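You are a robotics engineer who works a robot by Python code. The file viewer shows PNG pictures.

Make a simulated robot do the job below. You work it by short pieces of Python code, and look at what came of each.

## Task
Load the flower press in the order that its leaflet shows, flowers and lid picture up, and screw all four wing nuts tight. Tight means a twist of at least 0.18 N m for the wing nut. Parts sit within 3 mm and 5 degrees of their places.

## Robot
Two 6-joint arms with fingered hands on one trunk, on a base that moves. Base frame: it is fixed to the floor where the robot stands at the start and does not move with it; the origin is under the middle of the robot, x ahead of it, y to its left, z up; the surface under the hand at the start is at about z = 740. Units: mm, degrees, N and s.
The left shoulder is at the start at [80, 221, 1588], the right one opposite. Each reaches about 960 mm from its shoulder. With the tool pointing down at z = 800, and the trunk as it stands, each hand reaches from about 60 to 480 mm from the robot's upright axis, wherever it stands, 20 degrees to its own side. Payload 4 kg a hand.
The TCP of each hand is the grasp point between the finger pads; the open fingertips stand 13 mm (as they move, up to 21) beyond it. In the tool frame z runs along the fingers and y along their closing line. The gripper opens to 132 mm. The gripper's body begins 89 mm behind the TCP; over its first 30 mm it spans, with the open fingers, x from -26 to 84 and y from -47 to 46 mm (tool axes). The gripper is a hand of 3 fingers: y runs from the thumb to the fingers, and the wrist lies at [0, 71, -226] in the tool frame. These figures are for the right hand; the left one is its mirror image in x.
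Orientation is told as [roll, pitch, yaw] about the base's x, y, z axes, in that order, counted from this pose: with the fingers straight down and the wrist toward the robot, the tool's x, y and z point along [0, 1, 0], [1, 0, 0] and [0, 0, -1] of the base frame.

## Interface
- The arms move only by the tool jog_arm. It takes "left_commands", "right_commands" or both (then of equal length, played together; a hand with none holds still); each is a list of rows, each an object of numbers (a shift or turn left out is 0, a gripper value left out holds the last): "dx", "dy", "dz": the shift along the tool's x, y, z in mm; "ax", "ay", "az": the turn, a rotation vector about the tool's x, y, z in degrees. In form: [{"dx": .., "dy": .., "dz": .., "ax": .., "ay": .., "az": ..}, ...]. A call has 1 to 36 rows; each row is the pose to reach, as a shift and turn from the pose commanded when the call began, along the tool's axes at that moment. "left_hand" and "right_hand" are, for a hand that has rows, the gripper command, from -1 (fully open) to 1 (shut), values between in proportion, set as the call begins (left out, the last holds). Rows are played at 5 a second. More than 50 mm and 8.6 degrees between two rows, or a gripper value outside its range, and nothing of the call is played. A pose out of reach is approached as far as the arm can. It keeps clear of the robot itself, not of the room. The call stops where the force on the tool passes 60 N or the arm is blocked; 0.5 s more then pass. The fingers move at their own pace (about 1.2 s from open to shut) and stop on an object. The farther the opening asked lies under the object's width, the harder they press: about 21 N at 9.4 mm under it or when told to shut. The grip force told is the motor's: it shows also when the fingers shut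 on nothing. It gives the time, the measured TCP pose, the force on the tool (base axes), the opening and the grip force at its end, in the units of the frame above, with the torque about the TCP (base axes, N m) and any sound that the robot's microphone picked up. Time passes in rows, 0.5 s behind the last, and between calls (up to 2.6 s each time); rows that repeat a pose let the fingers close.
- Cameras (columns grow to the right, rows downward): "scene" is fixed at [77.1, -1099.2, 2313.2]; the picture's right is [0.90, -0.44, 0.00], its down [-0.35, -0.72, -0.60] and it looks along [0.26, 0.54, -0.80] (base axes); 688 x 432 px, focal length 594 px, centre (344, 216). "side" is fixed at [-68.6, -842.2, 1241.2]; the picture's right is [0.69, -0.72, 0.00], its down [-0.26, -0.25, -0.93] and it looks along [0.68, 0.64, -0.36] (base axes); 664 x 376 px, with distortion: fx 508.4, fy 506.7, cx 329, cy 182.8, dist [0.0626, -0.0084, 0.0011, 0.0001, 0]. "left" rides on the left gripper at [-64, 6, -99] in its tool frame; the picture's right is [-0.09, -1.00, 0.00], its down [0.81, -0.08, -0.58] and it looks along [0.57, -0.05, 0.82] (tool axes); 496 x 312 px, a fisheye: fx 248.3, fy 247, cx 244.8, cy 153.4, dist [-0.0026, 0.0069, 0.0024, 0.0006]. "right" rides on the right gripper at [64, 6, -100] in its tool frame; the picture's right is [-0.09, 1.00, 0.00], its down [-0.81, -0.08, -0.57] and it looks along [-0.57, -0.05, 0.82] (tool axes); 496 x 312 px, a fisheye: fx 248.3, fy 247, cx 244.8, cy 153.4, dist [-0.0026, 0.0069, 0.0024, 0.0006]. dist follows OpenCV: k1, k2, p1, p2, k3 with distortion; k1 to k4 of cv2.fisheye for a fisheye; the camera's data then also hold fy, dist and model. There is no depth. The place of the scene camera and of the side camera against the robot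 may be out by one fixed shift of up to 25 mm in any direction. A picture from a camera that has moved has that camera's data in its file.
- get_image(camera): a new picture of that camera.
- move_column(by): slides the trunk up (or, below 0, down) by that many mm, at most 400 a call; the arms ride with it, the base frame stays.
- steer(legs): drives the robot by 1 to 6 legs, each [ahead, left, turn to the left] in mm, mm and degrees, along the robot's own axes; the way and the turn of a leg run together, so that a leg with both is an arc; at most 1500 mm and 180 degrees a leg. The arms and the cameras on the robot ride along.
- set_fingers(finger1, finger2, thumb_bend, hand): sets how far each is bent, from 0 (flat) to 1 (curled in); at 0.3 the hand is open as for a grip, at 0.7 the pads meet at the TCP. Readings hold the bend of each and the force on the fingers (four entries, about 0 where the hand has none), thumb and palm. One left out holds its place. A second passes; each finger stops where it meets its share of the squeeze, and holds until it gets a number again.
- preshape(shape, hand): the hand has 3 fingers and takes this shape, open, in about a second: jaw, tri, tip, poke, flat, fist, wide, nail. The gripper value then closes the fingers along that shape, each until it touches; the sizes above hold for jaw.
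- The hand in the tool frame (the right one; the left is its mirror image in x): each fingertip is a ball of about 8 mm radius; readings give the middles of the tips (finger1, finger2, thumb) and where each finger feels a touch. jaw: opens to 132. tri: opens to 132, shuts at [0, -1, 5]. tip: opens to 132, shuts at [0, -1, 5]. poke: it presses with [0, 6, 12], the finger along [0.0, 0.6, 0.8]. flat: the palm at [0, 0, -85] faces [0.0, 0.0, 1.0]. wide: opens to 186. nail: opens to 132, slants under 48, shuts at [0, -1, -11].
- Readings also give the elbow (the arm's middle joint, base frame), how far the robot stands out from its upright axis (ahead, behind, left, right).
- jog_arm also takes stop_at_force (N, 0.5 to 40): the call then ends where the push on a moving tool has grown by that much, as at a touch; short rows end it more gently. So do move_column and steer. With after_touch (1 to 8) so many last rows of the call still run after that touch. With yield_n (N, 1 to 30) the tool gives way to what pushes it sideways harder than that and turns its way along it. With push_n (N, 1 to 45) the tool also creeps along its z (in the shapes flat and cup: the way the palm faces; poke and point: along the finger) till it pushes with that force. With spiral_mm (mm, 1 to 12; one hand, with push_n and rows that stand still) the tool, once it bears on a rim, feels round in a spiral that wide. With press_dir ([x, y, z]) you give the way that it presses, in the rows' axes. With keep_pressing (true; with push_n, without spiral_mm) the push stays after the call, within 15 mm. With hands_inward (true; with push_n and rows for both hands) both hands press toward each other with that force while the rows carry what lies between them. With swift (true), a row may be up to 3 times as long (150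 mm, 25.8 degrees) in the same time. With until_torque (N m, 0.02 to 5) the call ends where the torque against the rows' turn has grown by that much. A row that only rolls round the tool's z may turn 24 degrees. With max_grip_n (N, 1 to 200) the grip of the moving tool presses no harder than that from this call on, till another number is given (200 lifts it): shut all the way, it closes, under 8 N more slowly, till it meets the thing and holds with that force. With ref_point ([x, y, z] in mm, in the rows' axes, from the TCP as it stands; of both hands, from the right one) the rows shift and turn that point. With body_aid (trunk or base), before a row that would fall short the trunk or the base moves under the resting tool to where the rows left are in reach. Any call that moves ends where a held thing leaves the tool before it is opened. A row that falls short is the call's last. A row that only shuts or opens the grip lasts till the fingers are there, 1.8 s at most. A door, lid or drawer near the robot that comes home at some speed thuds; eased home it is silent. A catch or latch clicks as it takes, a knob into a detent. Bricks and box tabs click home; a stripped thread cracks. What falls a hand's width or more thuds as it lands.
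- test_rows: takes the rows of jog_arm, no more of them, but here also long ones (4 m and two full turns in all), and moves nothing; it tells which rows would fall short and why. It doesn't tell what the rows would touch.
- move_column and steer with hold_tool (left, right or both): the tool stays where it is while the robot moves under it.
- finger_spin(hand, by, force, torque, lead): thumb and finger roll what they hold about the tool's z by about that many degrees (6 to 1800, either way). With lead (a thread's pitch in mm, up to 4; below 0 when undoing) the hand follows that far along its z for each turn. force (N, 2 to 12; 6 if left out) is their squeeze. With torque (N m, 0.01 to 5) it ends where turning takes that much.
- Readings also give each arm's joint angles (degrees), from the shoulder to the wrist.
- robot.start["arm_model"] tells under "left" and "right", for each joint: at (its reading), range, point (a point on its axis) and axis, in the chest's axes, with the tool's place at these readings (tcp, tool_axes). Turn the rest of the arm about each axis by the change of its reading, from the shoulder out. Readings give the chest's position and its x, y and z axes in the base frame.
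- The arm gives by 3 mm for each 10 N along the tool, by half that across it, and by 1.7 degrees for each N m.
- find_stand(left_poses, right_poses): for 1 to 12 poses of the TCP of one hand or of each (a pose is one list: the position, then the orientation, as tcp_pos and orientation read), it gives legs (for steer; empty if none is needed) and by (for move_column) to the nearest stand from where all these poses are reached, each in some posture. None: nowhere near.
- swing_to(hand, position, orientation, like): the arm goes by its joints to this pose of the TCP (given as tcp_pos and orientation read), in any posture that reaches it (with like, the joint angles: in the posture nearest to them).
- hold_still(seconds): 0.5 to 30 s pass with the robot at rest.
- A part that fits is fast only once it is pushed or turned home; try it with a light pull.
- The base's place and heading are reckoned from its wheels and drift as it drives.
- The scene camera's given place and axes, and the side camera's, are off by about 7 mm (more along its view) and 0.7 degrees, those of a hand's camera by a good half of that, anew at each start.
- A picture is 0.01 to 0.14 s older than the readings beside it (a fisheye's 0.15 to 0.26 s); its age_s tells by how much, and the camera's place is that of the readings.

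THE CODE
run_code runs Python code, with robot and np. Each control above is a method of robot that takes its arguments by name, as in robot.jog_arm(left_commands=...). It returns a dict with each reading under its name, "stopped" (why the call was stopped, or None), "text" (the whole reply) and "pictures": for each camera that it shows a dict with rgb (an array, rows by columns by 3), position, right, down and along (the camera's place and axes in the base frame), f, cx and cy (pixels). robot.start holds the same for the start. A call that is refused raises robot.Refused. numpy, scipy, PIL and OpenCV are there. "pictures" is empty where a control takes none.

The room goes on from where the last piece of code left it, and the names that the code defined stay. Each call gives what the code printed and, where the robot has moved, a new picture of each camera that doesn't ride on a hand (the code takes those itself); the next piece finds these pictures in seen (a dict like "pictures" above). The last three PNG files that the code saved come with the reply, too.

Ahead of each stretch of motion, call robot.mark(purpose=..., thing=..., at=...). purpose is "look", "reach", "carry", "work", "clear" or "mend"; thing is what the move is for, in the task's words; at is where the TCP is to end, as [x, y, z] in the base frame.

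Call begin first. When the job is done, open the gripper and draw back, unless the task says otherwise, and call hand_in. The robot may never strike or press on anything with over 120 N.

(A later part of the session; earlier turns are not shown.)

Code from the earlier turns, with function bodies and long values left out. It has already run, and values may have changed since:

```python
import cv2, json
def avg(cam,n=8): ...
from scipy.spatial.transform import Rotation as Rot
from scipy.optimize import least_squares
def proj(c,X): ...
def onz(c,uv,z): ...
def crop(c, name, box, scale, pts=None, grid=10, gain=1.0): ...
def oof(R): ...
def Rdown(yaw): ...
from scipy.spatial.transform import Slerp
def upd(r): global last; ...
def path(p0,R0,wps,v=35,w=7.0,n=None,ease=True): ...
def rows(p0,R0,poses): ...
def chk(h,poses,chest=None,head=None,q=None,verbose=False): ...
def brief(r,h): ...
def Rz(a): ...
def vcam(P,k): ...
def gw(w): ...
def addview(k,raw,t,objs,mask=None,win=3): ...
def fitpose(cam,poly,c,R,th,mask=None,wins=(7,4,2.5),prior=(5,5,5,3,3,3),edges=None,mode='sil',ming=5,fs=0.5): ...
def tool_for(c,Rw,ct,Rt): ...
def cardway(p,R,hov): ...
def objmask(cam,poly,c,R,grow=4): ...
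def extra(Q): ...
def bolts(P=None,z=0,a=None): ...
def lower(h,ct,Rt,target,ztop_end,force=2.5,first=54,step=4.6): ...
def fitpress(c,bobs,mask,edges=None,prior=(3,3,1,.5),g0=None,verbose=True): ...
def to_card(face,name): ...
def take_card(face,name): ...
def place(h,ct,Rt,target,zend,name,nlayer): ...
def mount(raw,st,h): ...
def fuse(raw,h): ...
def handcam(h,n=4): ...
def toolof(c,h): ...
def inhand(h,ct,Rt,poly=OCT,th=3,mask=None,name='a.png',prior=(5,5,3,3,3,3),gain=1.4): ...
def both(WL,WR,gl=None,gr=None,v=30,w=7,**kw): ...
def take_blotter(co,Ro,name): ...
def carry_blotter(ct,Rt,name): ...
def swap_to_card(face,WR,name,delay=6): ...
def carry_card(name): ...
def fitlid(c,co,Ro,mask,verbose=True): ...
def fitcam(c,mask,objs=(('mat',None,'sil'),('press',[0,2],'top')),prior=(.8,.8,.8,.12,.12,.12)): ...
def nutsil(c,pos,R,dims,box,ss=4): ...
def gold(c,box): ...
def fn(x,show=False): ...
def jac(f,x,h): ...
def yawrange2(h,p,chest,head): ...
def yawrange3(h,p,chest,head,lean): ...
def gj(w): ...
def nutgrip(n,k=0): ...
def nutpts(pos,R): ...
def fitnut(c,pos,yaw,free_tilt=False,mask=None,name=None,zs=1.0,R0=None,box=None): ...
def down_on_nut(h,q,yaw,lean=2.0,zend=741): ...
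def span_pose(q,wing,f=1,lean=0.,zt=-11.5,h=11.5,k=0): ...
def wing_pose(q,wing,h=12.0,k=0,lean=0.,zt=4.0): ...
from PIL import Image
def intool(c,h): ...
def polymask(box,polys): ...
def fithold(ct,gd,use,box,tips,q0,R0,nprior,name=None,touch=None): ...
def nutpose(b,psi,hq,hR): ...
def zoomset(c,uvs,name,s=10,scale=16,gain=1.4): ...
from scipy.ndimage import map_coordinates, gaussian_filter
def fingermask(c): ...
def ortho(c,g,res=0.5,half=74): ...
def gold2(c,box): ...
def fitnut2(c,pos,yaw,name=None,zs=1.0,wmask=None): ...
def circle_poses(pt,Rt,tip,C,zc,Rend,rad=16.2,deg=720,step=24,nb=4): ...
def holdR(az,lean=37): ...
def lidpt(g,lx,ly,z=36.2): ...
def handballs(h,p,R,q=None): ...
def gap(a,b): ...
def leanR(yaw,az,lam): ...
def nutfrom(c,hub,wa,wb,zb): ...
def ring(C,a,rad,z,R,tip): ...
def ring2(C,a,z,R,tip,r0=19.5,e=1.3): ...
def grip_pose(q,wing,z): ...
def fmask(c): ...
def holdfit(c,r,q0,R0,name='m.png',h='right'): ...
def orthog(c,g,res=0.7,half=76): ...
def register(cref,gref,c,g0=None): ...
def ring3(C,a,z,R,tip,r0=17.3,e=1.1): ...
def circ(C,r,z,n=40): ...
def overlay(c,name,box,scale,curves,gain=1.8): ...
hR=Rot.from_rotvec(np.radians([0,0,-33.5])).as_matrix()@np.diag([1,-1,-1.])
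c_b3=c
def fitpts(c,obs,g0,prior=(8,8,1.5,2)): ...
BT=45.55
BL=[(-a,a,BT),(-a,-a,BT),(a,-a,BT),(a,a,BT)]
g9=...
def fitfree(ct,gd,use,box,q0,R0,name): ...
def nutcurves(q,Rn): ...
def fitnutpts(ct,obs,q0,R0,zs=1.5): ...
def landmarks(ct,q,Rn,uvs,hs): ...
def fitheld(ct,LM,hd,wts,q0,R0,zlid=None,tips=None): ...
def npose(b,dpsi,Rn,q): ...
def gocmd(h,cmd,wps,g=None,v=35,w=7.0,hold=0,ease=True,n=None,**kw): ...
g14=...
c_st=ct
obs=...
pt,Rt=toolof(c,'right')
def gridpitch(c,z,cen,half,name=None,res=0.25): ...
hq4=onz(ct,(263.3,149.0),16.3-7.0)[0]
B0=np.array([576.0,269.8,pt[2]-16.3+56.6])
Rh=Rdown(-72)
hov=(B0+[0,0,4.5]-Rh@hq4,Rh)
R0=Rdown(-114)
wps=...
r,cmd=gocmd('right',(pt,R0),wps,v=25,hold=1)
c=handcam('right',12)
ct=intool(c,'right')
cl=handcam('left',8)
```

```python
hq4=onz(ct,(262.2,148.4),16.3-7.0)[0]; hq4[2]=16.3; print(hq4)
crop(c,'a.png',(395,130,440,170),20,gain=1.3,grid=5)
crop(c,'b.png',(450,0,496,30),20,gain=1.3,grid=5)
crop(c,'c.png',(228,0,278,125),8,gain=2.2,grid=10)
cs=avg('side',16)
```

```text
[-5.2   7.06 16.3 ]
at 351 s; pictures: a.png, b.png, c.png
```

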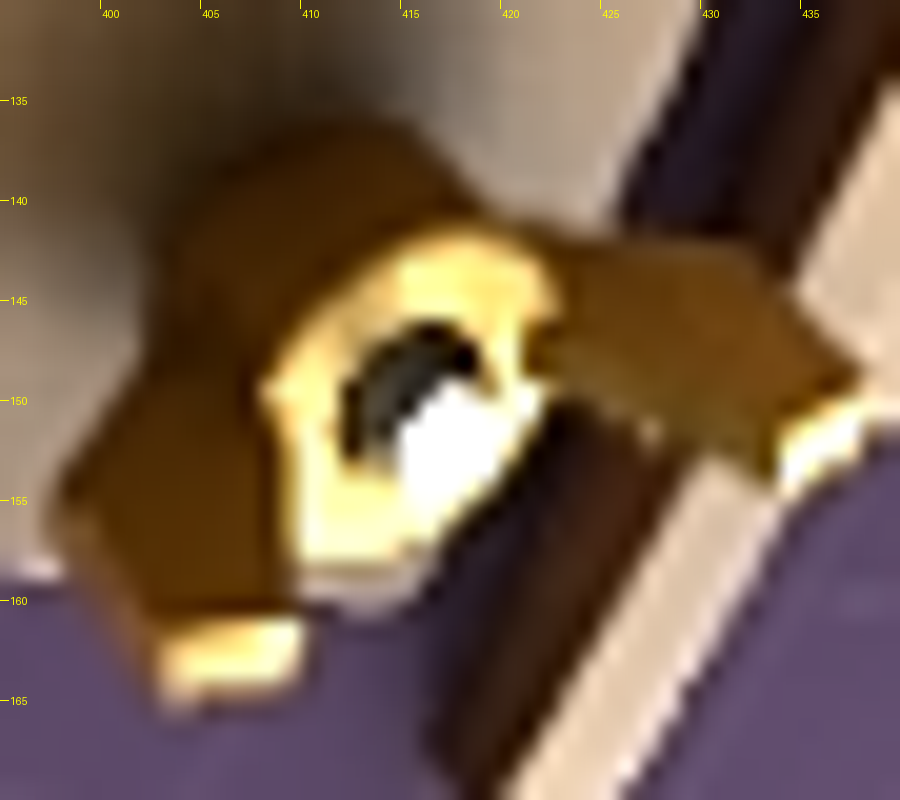

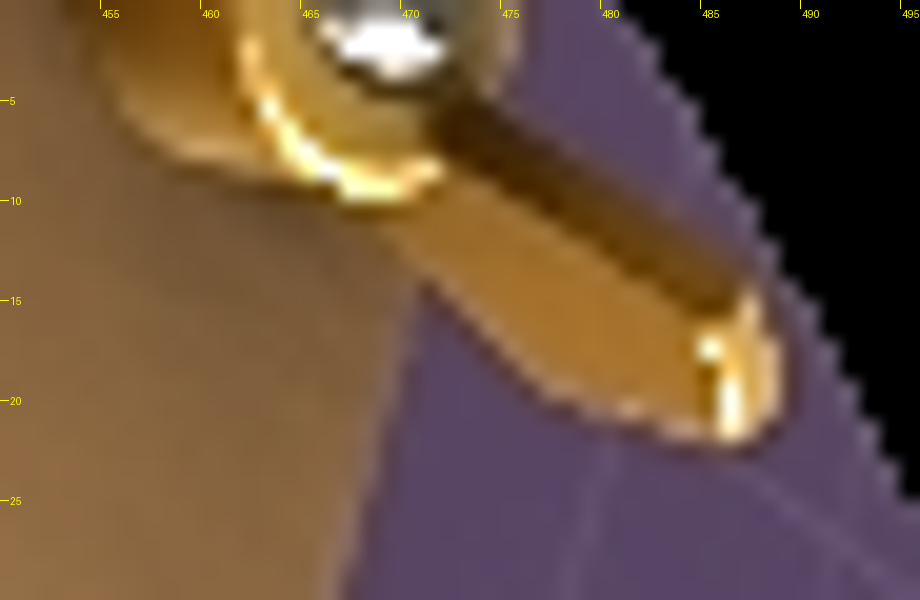

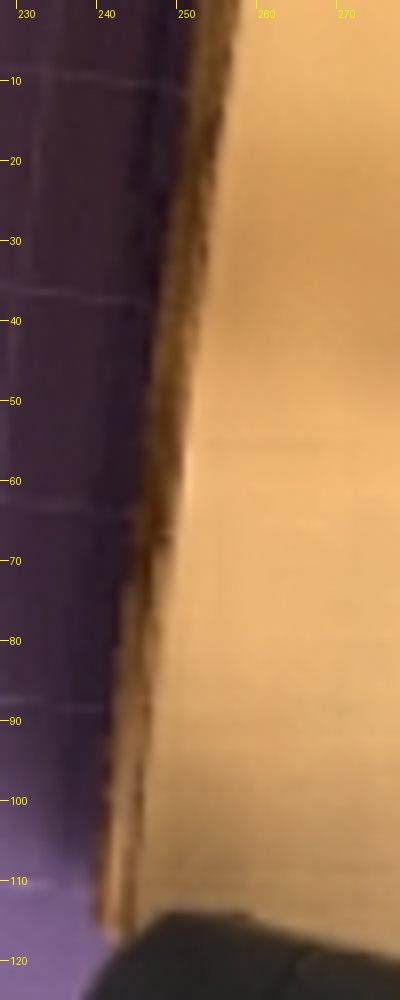

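```python
crop(cs,'a.png',(178,148,210,184),28,gain=2.2,grid=2)
```

```text
at 351 s; pictures: a.png
```

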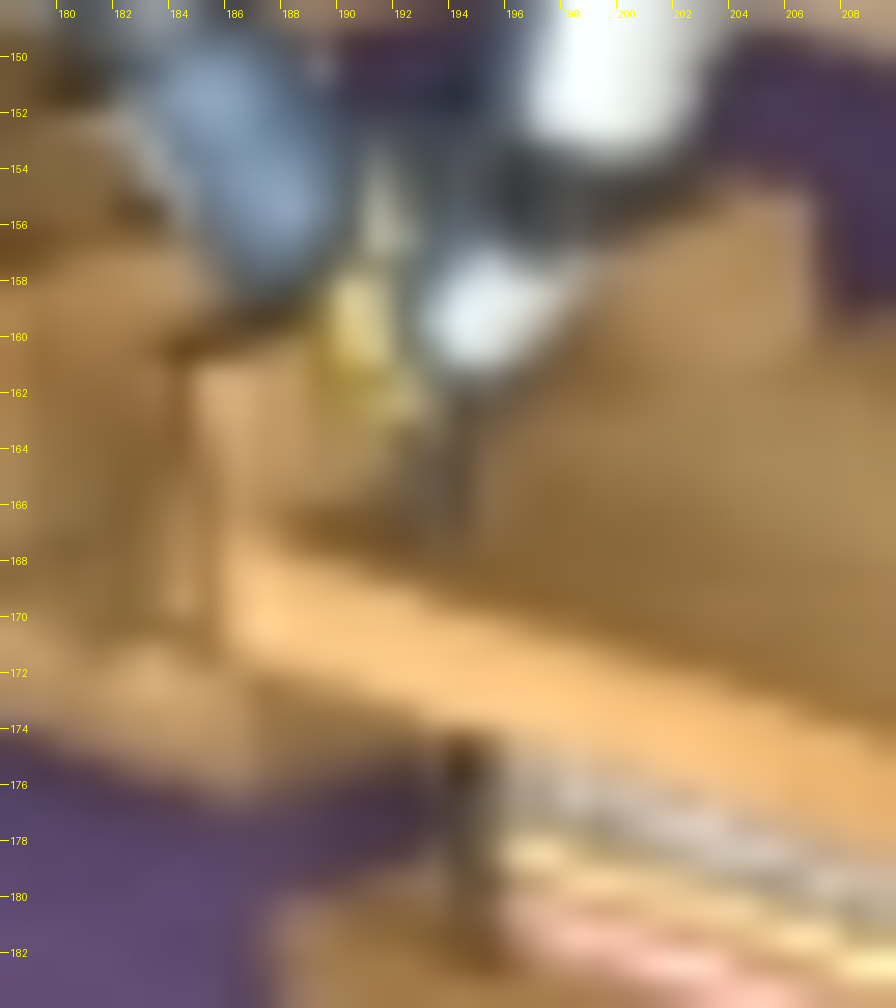

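```python
pt,Rt=toolof(c,'right')
def edgedist(c,g,A,B,uv,off=(0,0)):
    t=np.linspace(0,1,200)[:,None]; X=g[:3]+(np.array(A)*(1-t)+np.array(B)*t)@Rz(g[3]).T+np.r_[off,0]; U=proj(c,X); i=np.clip(np.argmin(np.linalg.norm(U-uv,axis=1)),0,198)
    d=U[i+1]-U[i]; d/=np.linalg.norm(d); return (uv[0]-U[i,0])*d[1]-(uv[1]-U[i,1])*d[0]
def fitall(c,pts,bedges,ledges,g0,zs=3,off0=(-0.85,-1.85)):
    def f(x):
        g=x[:4]; e=[proj(c,g[:3]+Rz(g[3])@np.array(X,float))[0]-uv for X,uv in pts]
        e.append([edgedist(c,g,A,B,np.array(uv)) for A,B,uv in bedges]); e.append([edgedist(c,g,A,B,np.array(uv),x[4:6]) for A,B,uv in ledges])
        e.append((g-g0)/np.array([10,10,zs,1.0])); e.append((x[4:6]-off0)/0.8); return np.concatenate(e)
    s=least_squares(f,np.r_[g0,off0],diff_step=None); print(s.x.round(2),s.fun.round(1)); return s.x[:4]
h=70.2
pts=[((-56.71,-56.71,43.25),(415.3,150.0)),(BL[1],(417.2,151.8)),((56.71,-56.71,43.25),(469,0.7)),((-h,h,0),(239.7,116.6))]
be=[((-h,h,0),(h,h,0),uv) for uv in [(252,4),(246.4,50)]]
le=[((-h,h,36.2),(h,h,36.2),uv) for uv in [(257.6,3),(251.6,55),(245,113)]]+[((-h,-h,36.2),(h,-h,36.2),uv) for uv in [(467.2,28),(426,140)]]+[((-h,-h,36.2),(-h,h,36.2),(396.5,158.8))]
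g0=np.array([638.5,219.5,762.3,6.55])
for zs in (3,0.3):
    g=fitall(c,pts,be,le,g0+[0,0,pt[2]-cmd[0][2]-1.0,0],zs); print(' bolt-nut',(bolts(g,z=BT)[0]-(pt+Rt@hq4)).round(2))
gr=register(c_b3,g9,c,g0=g); print(' reg bolt-nut',(bolts(gr,z=BT)[0]-(pt+Rt@hq4)).round(2))
```

```text
[639.94 218.7  761.96   6.43  -0.55  -1.3 ] [-0.9  0.1 -1.2  0.1 -0.5 -2.2 -0.2  0.9  1.   1.   0.5 -0.1 -0.7  1.2  0.1 -0.5  0.1 -0.1 -0.2 -0.1  0.4  0.7]
 bolt-nut [ 1.98 -1.26 -5.28]
[640.08 218.87 762.5    6.42  -0.46  -1.33] [-0.6  0.3 -0.9  0.3  0.  -2.4 -0.4  1.   0.8  0.8  0.4 -0.3 -0.9  1.6  0.5 -0.6  0.2 -0.1 -0.7 -0.1  0.5  0.6]
 bolt-nut [ 2.13 -1.07 -4.74]
  reg [ -1.84  -5.39 -10.37   0.65] 12354 0.1048 0.0795
 reg bolt-nut [ -0.28  -7.19 -15.11]
at 351 s; pictures: none, as the robot has not moved
```

```python
p0,R0=cmd
robot.mark(purpose='carry',thing='fourth wing nut onto the near left bolt',at=[581,277,817])
r,cmd=gocmd('right',cmd,[(p0+[2.4,-1.4,-2.5],R0)],v=2,ease=False,hold=1)
c=handcam('right',12); ct=intool(c,'right'); pt,Rt=toolof(c,'right'); print(pt)
U=np.array([proj(c,g[:3]+Rz(g[3])@np.array(X,float))[0] for X,_ in pts]); print(U.round(1))
zoomset(c,U[[0,3]],'a.png',s=14,gain=1.5,scale=16)
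crop(c,'c.png',(228,0,278,125),8,gain=2.2,grid=10)
cs=avg('side',16); crop(cs,'b.png',(178,148,210,184),24,gain=2.2,grid=2)
```

```text
right t 351.7 stop None pos [581.1, 278.8, 825.7] ori [0.0, -0.2, -72.1] F [-0.4, -0.2, 0.9] T [0.0, 0.03, -0.01] open 0.4 grip 9.6 ff [8.4, 1.2, 0.0, 0.1, 9.8, 0.0] q [-31.5, 22.8, 0.0, 76.1, 37.6, -85.4, 109.6]
[580.38 278.66 825.68]
[[415.7 155.6]
 [417.2 157.5]
 [472.2   2.3]
 [239.  122.3]]
at 352 s; pictures: scene, side, a.png, c.png, b.png
```

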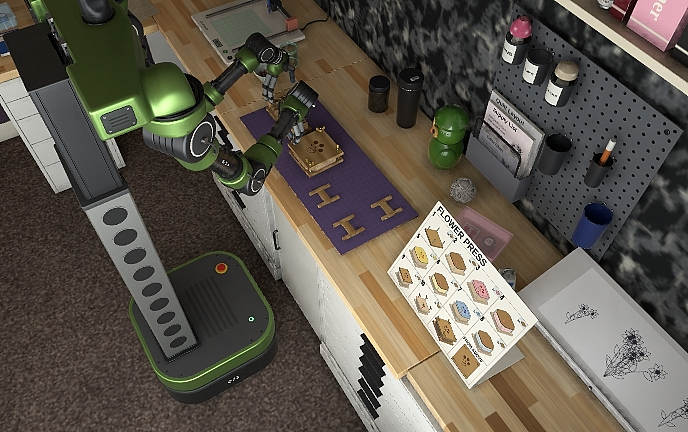

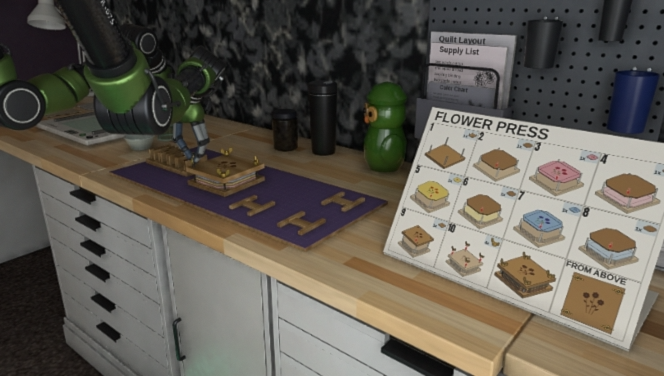

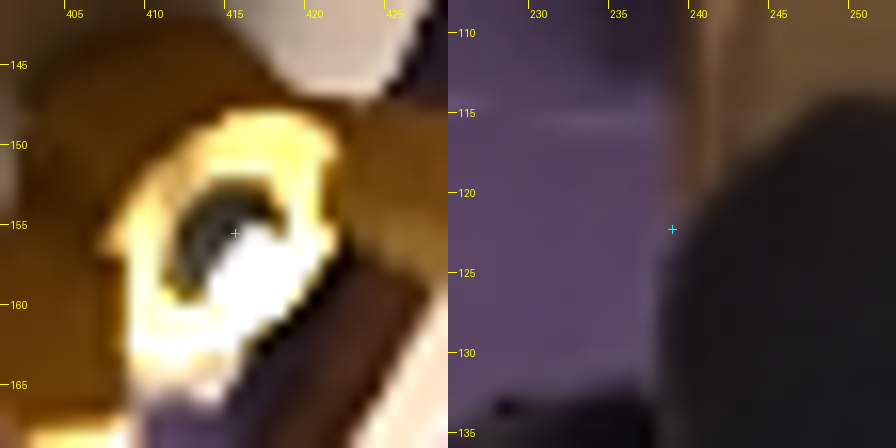

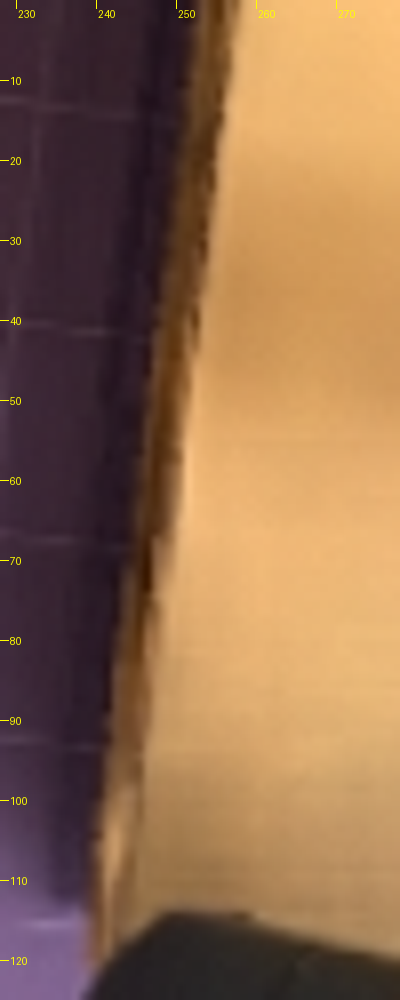

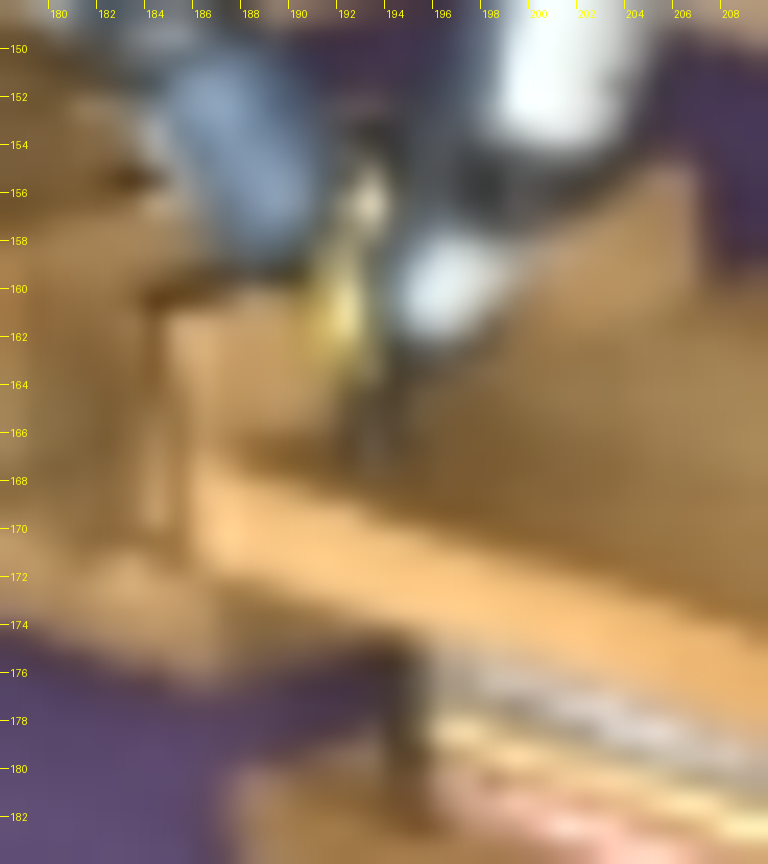

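```python
p0,R0=cmd
ps=[(p0+np.array([0,0,-d]),R0) for d in [0.8,1.6,2.4,3.2,4,5,6,7,8,9,10]]
r=upd(robot.jog_arm(right_commands=rows(p0,R0,ps),stop_at_force=2.8)); brief(r,'right')
print(r['right_fingertips'],r.get('right_touch'))
c=handcam('right',8); ct=intool(c,'right'); print(toolof(c,'right')[0])
crop(c,'a.png',(232,125,290,181),15,gain=2.0,grid=5,pts=[(262.2,148.4),(278.8,174.4),(249.3,147.8)])
cs=avg('side',16); crop(cs,'b.png',(178,148,210,184),24,gain=2.2,grid=2)
```

```text
right t 353.4 stop stopped in row 6 (right hand): the force on the tool changed by as much as was asked; the commanded pose now lies on the row's line, as far along as the tool got pos [580.6, 277.3, 822.8] ori [0.0, -0.2, -72.1] F [-0.6, 0.2, 0.7] T [-0.01, 0.01, -0.01] open 0.4 grip 9.8 ff [8.6, 0.9, 0.0, 0.0, 10.2, 0.0] q [-31.4, 22.9, 0.0, 75.7, 37.6, -85.2, 109.4]
[[11.8, 3.6, 1.7], [-12.9, 21.4, 6.1], [-0.7, -7.1, 2.8]] [[8.1, -2.1, 2.5], [-14.8, 16.1, 6.1], [4.0, -0.8, 3.0]]
[581.31 276.9  822.84]
at 353 s; pictures: scene, side, a.png, b.png
```

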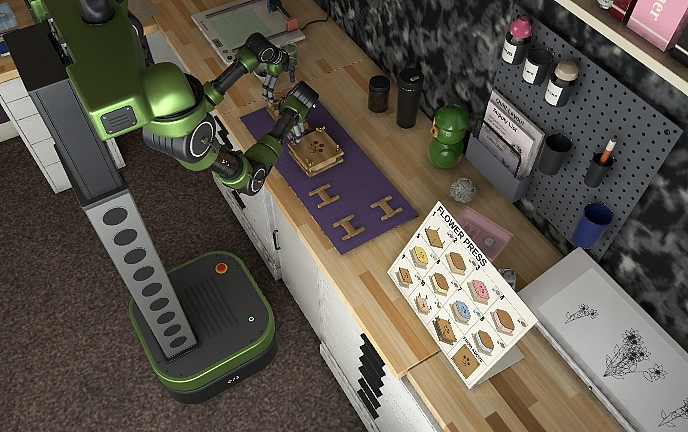

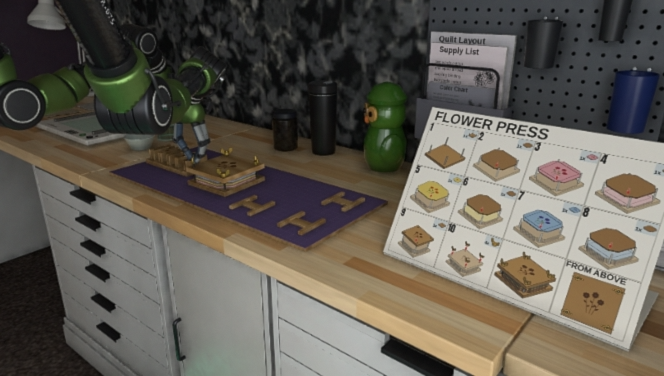

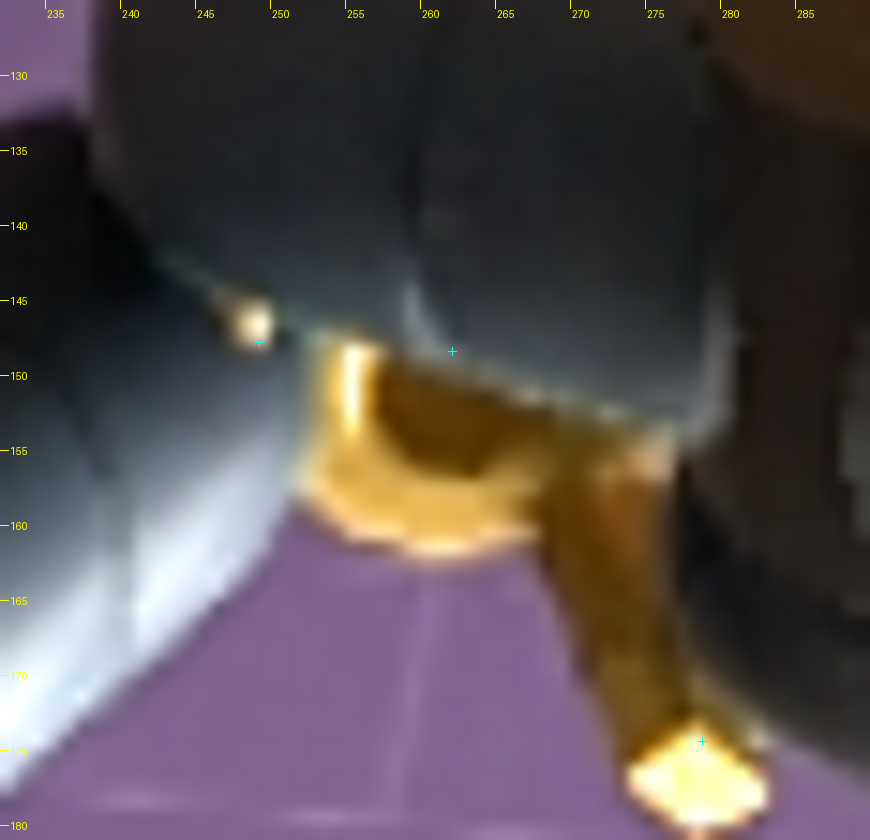

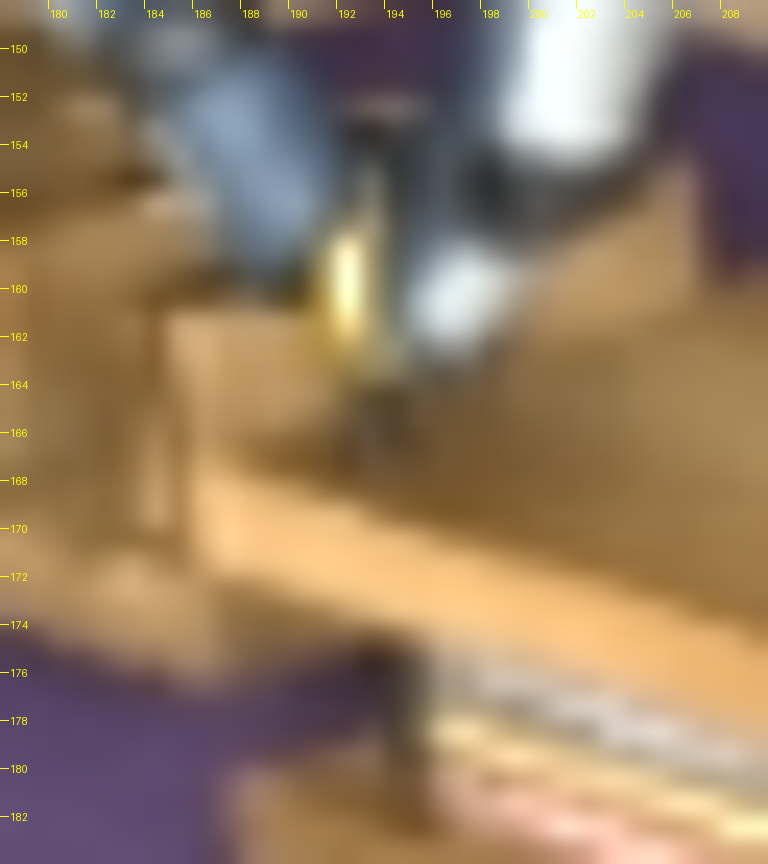

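```python
c=handcam('right',12); ct=intool(c,'right'); pt,Rt=toolof(c,'right')
U=np.array([proj(c,g[:3]+Rz(g[3])@np.array(X,float))[0] for X,_ in pts]); print(U.round(1))
crop(c,'a.png',(395,135,440,175),20,gain=1.3,grid=5,pts=U)
crop(c,'b.png',(450,0,496,30),20,gain=1.3,grid=5,pts=U)
Image.fromarray(cv2.resize(np.clip(np.asarray(c['rgb'],float)*1.5,0,255).astype(np.uint8),None,fx=2.5,fy=2.5,interpolation=cv2.INTER_CUBIC)).save('c.png')
```

```text
[[415.5 158.5]
 [417.  160.4]
 [473.5   2.7]
 [236.4 124.7]]
at 353 s; pictures: a.png, b.png, c.png
```

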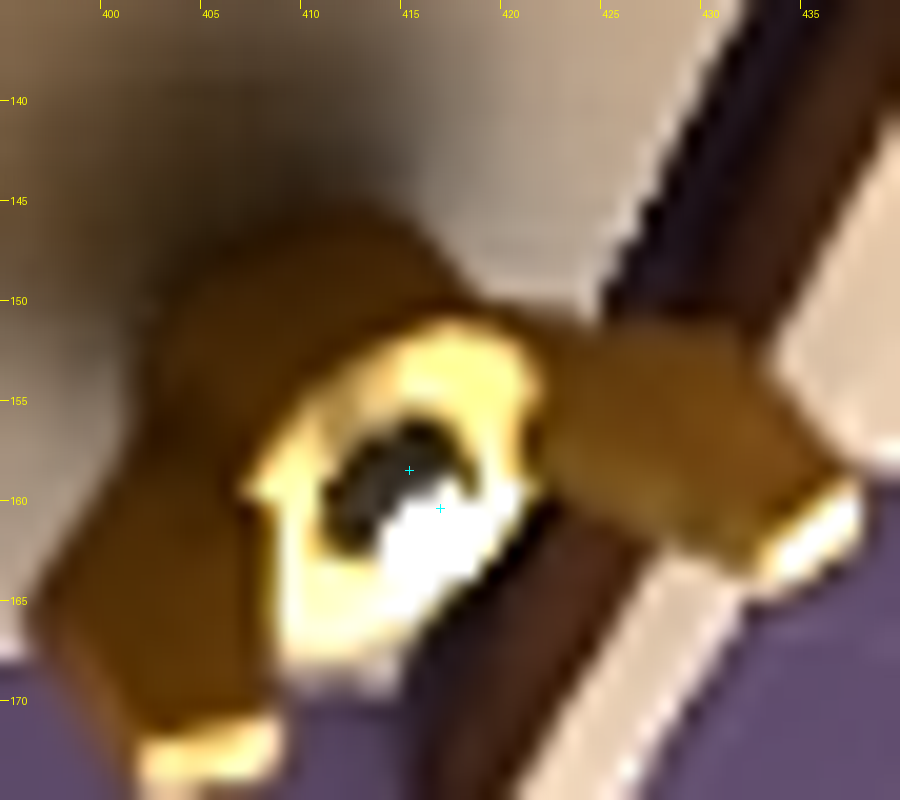

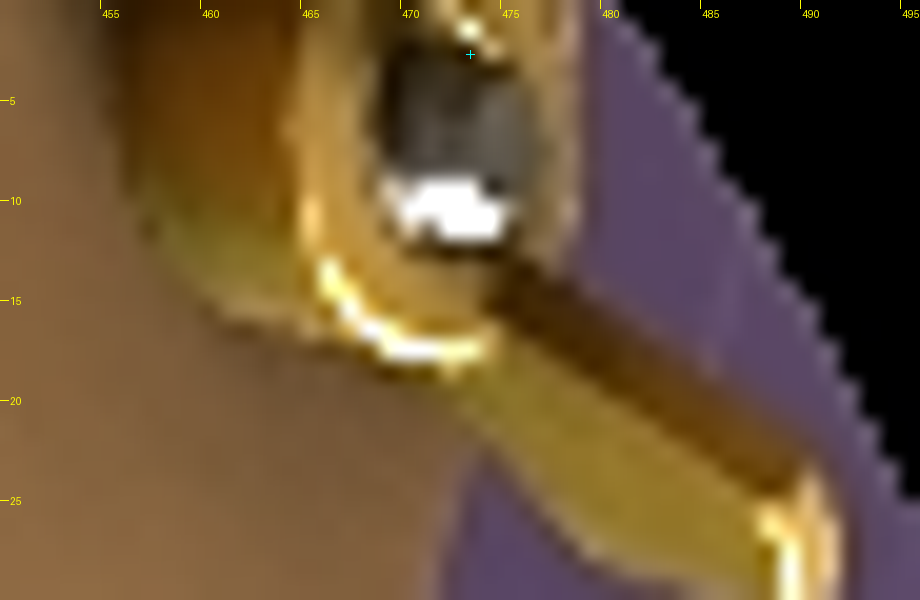

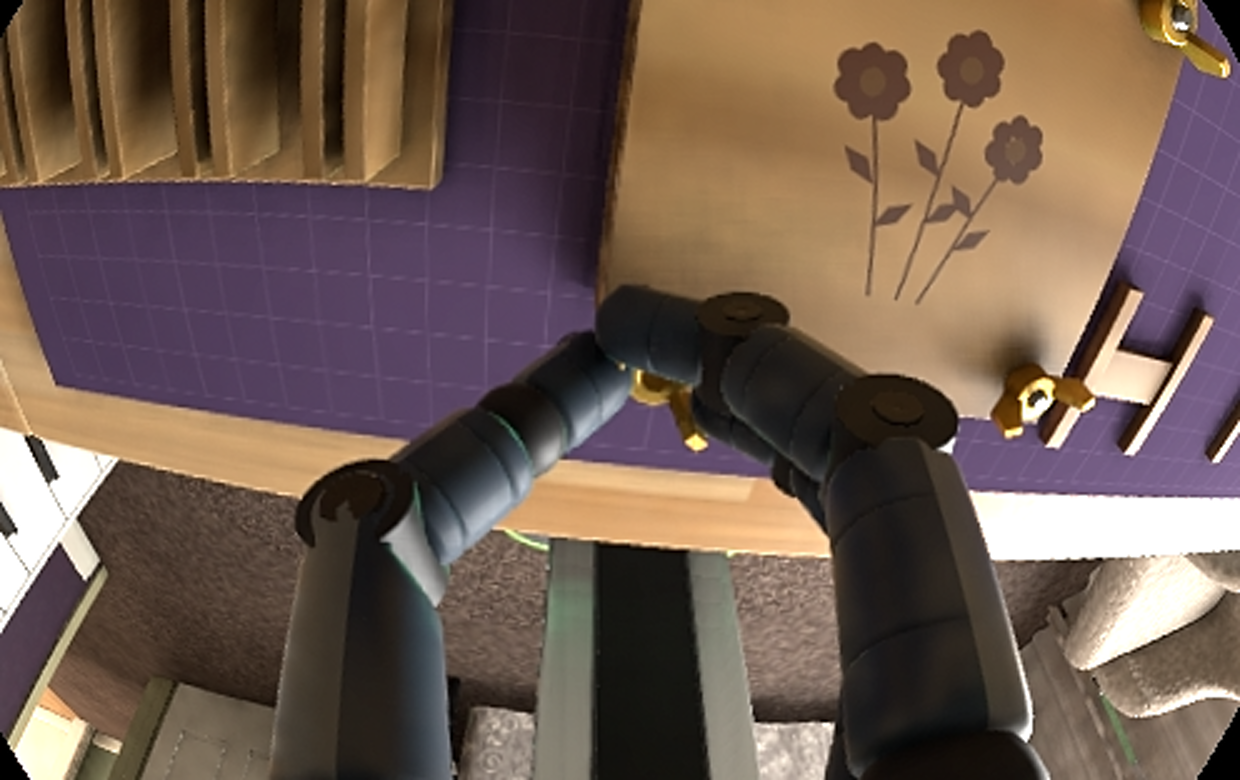

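```python
def findedge(c,uv,d,w=3.5):
    d=np.array(d,float); d/=np.linalg.norm(d); s=np.arange(-w-1,w+1.01,0.25); img=np.asarray(c['rgb'],float); t=np.array([-d[1],d[0]]); prof=0
    for o in(-2,-1,0,1,2):
        q=np.array(uv)+s[:,None]*d+o*t-0.5; prof=prof+np.stack([map_coordinates(img[...,ch],[q[:,1],q[:,0]],order=1) for ch in range(3)],1)/5
    g_=np.linalg.norm(prof[4:]-prof[:-4],axis=1); sc=s[2:-2]; j=np.argmax(g_); wv=np.clip(g_-0.6*g_[j],0,None)*(np.abs(sc-sc[j])<1.5)
    return np.array(uv)+d*(sc*wv).sum()/wv.sum()
def lidedges(c,g,spec,off=(-0.5,-1.3),w=3):
    out=[]
    for A,B,ts in spec:
        for t in ts:
            X=lambda t: g[:3]+Rz(g[3])@(np.array(A)*(1-t)+np.array(B)*t)+np.r_[off,0]
            u=proj(c,[X(t),X(t+0.01)]); d=u[1]-u[0]
            out.append((A,B,findedge(c,u[0],(d[1],-d[0]),w)))
    return out
spec=[((-h,h,36.2),(h,h,36.2),[.12,.2,.3,.4,.5,.6]),((-h,-h,36.2),(h,-h,36.2),[.35,.45,.55,.65]),((-h,-h,36.2),(-h,h,36.2),[.17,.2])]
le=lidedges(c,g,spec); print(np.round([e[2] for e in le],1))
pts2=[((-56.71,-56.71,43.25),(414.9,159.7)),((56.71,-56.71,43.25),(471.7,6.8))]
LM4=landmarks(c_st,np.r_[onz(c_st,(261.5,147.0),9.3)[0][:2],16.3],hR,[(261.5,147.0),(277.7,172.8),(247.6,145.2)],[7,15.8,16.2]); print(np.round(LM4,1))
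q4,R4n=fitheld(ct,LM4,[(262.6,151.5),(278.5,177.3),(249.0,147.6)],[1.6,1.6,1.0],hq4-[0,0,1.3],hR,zlid=15.9)
for P in (pts2,pts2[:1]):
    gg=fitall(c,P,[],le,g,3,off0=(-0.6,-1.5)); print(' bolt-nut',(bolts(gg,z=BT)[0]-(pt+Rt@q4)).round(2))
print(Rt@R4n[:,2])
print(gridpitch(c,750,(560,350),80))
```

```text
[[238.1 129.9]
 [239.3 112.6]
 [245.5  89.8]
 [247.2  64.8]
 [251.9  38.7]
 [255.   11.6]
 [441.9 113.8]
 [449.3  96.3]
 [456.3  78.1]
 [462.7  59.3]
 [394.1 167.9]
 [389.9 167.2]]
[[  0.    0.    7. ]
 [-13.9   0.   15.8]
 [ 10.3   1.5  16.2]]
base [-7.    7.09 15.07] up [ 0.09  0.01 -1.  ] wing [ 0.84 -0.54  0.07] [-0.1 -0.1  0.1  0.1  0.   0.   0. ]
[638.87 217.72 760.65   5.69  -0.53  -0.73] [-1.6 -0.4  0.6 -0.3  0.8  1.8 -1.3  0.3 -0.9 -0.2 -0.1  0.1  0.2  0.5  0.1 -0.3 -0.1 -0.1 -0.6 -0.7  0.1  1. ]
 bolt-nut [-0.02  0.57 -1.6 ]
[639.32 217.73 760.84   5.62  -0.69  -0.7 ] [-1.3 -0.7  0.7  1.7 -1.4  0.2 -0.9 -0.2  0.1  0.2  0.4  0.8  0.2 -0.2 -0.1 -0.1 -0.6 -0.8 -0.1  1. ]
 bolt-nut [ 0.48  0.66 -1.41]
[0.09 0.03 1.  ]
[(np.float64(4.75), np.float64(19.859999999999896)), (np.float64(94.75), np.float64(19.859999999999896))]
at 353 s; pictures: none, as the robot has not moved
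```

```python
p0,R0=pt,Rt
up=R0@R4n[:,2]; ax=np.cross(up,[0,0,1]); Rn=Rot.from_rotvec(ax/np.linalg.norm(ax)*np.arcsin(np.linalg.norm(ax))).as_matrix()@R0
b=p0+R0@q4
Rm=Slerp([0,1],Rot.from_matrix([R0,Rn]))(0.5).as_matrix()
ps=[npose(b+[0.3,0.3,0.8],0,Rm,q4),npose(b+[0.7,0.6,0.9],0,Rn,q4),npose(b+[0.7,0.6,0.9],0,Rn,q4)]
r=upd(robot.jog_arm(right_commands=rows(p0,R0,ps))); brief(r,'right'); cmd=ps[-1]
c=handcam('right',12); ct=intool(c,'right'); pt,Rt=toolof(c,'right'); print(pt,cmd[0])
U=np.array([proj(c,gg[:3]+Rz(gg[3])@np.array(X,float))[0] for X,_ in pts2]); print(U.round(1))
crop(c,'a.png',(232,125,290,181),15,gain=2.0,grid=5,pts=[(262.6,151.5),(278.5,177.3),(249.0,147.6)])
u=U[0].astype(int); crop(c,'b.png',(u[0]-20,u[1]-20,u[0]+25,u[1]+20),18,gain=1.3,grid=5,pts=U)
cs=avg('side',16); crop(cs,'c.png',(178,148,210,184),24,gain=2.2,grid=2)
```

```text
right t 354.6 stop None pos [581.6, 278.2, 826.6] ori [5.1, -0.2, -72.2] F [0.2, -0.8, 0.3] T [0.0, -0.02, 0.0] open 0.4 grip 9.7 ff [8.6, 1.3, 0.0, 0.0, 9.9, 0.1] q [-32.1, 19.5, 0.0, 80.8, 36.0, -82.4, 108.0]
[581.18 277.45 825.97] [580.67 277.09 824.31]
[[413.3 160.5]
 [461.5   7.2]]
at 355 s; pictures: scene, side, a.png, b.png, c.png
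```

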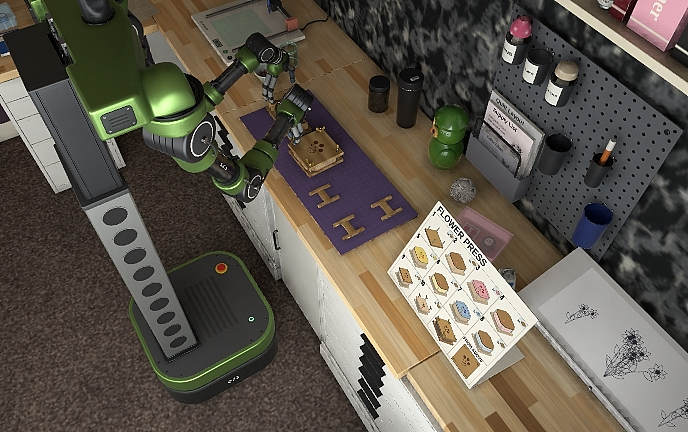

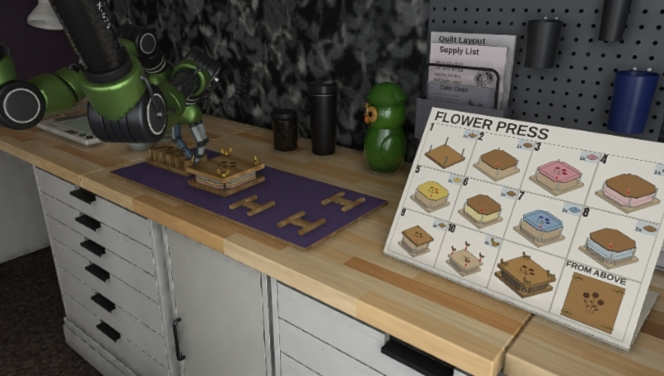

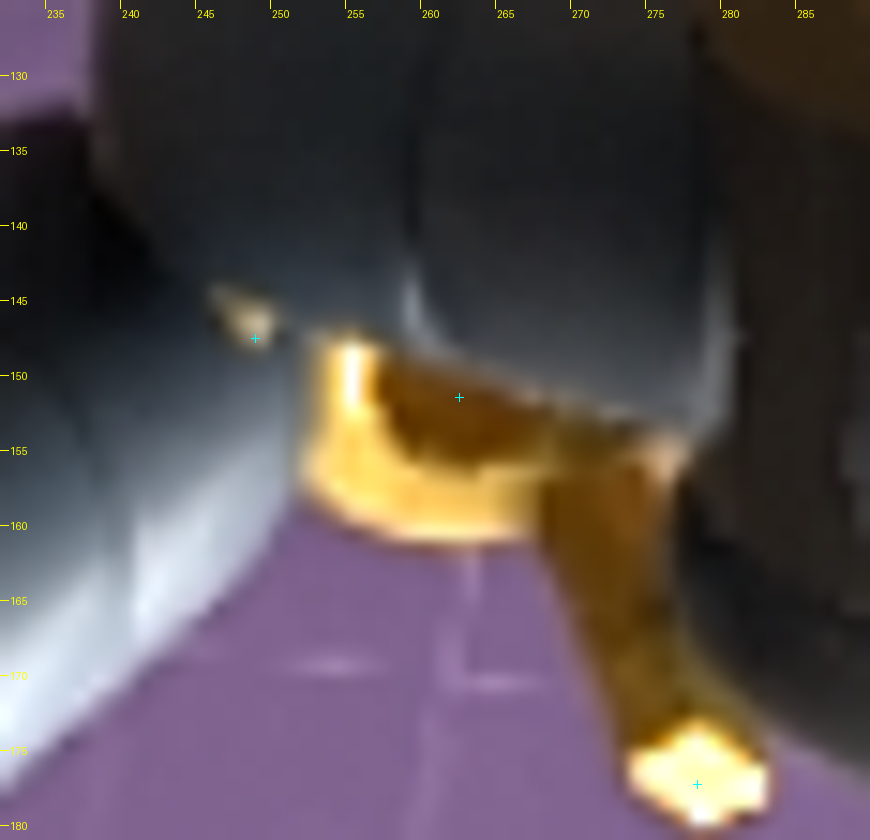

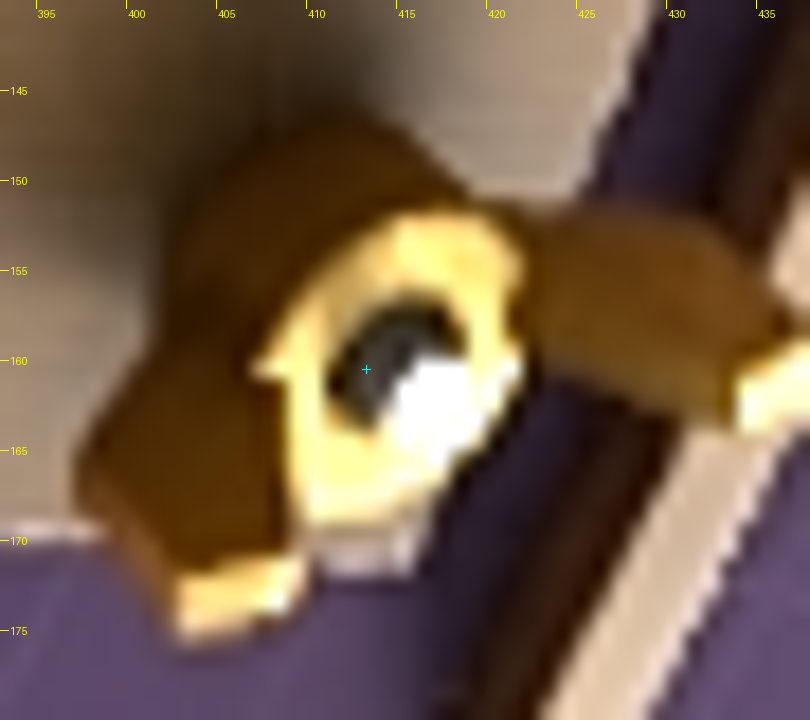

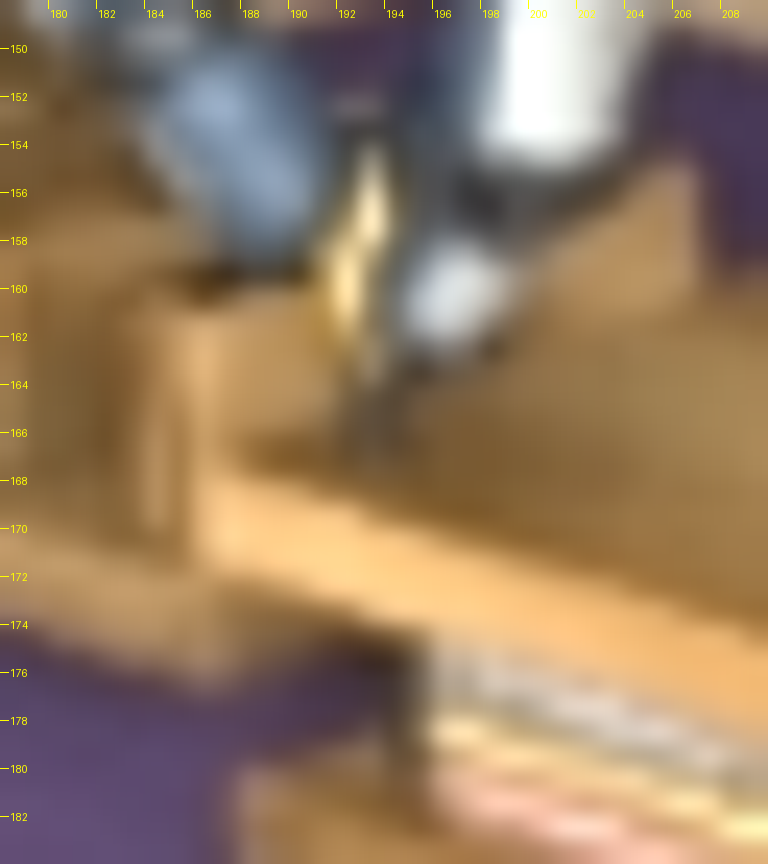

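```python
p0,R0=cmd
ps=[(p0+np.array([0,0,-d]),R0) for d in [0.6,1.2,1.8,2.4,3.0,3.6,4.4,5.2,6,7,8,9]]
r=upd(robot.jog_arm(right_commands=rows(p0,R0,ps),stop_at_force=2.8)); brief(r,'right')
print(r['right_fingertips'],r.get('right_touch'))
c=handcam('right',8); ct=intool(c,'right'); pt,Rt=toolof(c,'right'); print(pt)
crop(c,'a.png',(232,125,290,181),15,gain=2.0,grid=5,pts=[(263,150.8),(278.5,176.8),(249.0,147.6)])
cs=avg('side',16); crop(cs,'b.png',(178,148,210,184),24,gain=2.2,grid=2)
U=np.array([proj(c,gg[:3]+Rz(gg[3])@np.array(X,float))[0] for X,_ in pts2]); print(U.round(1))
u=U[0].astype(int); crop(c,'c.png',(u[0]-20,u[1]-20,u[0]+25,u[1]+20),14,gain=1.3,grid=5,pts=U)
```

```text
right t 356.6 stop stopped in row 8 (right hand): the force on the tool changed by as much as was asked; the commanded pose now lies on the row's line, as far along as the tool got pos [581.8, 278.0, 826.2] ori [5.0, -0.2, -72.2] F [-0.3, -0.6, 0.2] T [0.01, 0.02, -0.02] open 0.4 grip 10.7 ff [8.6, 1.0, 0.0, 0.0, 10.3, 0.0] q [-32.1, 19.7, 0.0, 80.4, 36.1, -82.2, 107.8]
[[11.8, 3.6, 1.7], [-12.9, 21.4, 6.1], [-0.7, -7.1, 2.8]] [[8.2, -0.1, 1.5], [-15.1, 15.6, 5.5], [3.9, -1.0, 3.0]]
[580.5  277.69 825.36]
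[[414.4 160.3]
 [462.9   6.6]]
at 357 s; pictures: scene, side, a.png, b.png, c.png
```

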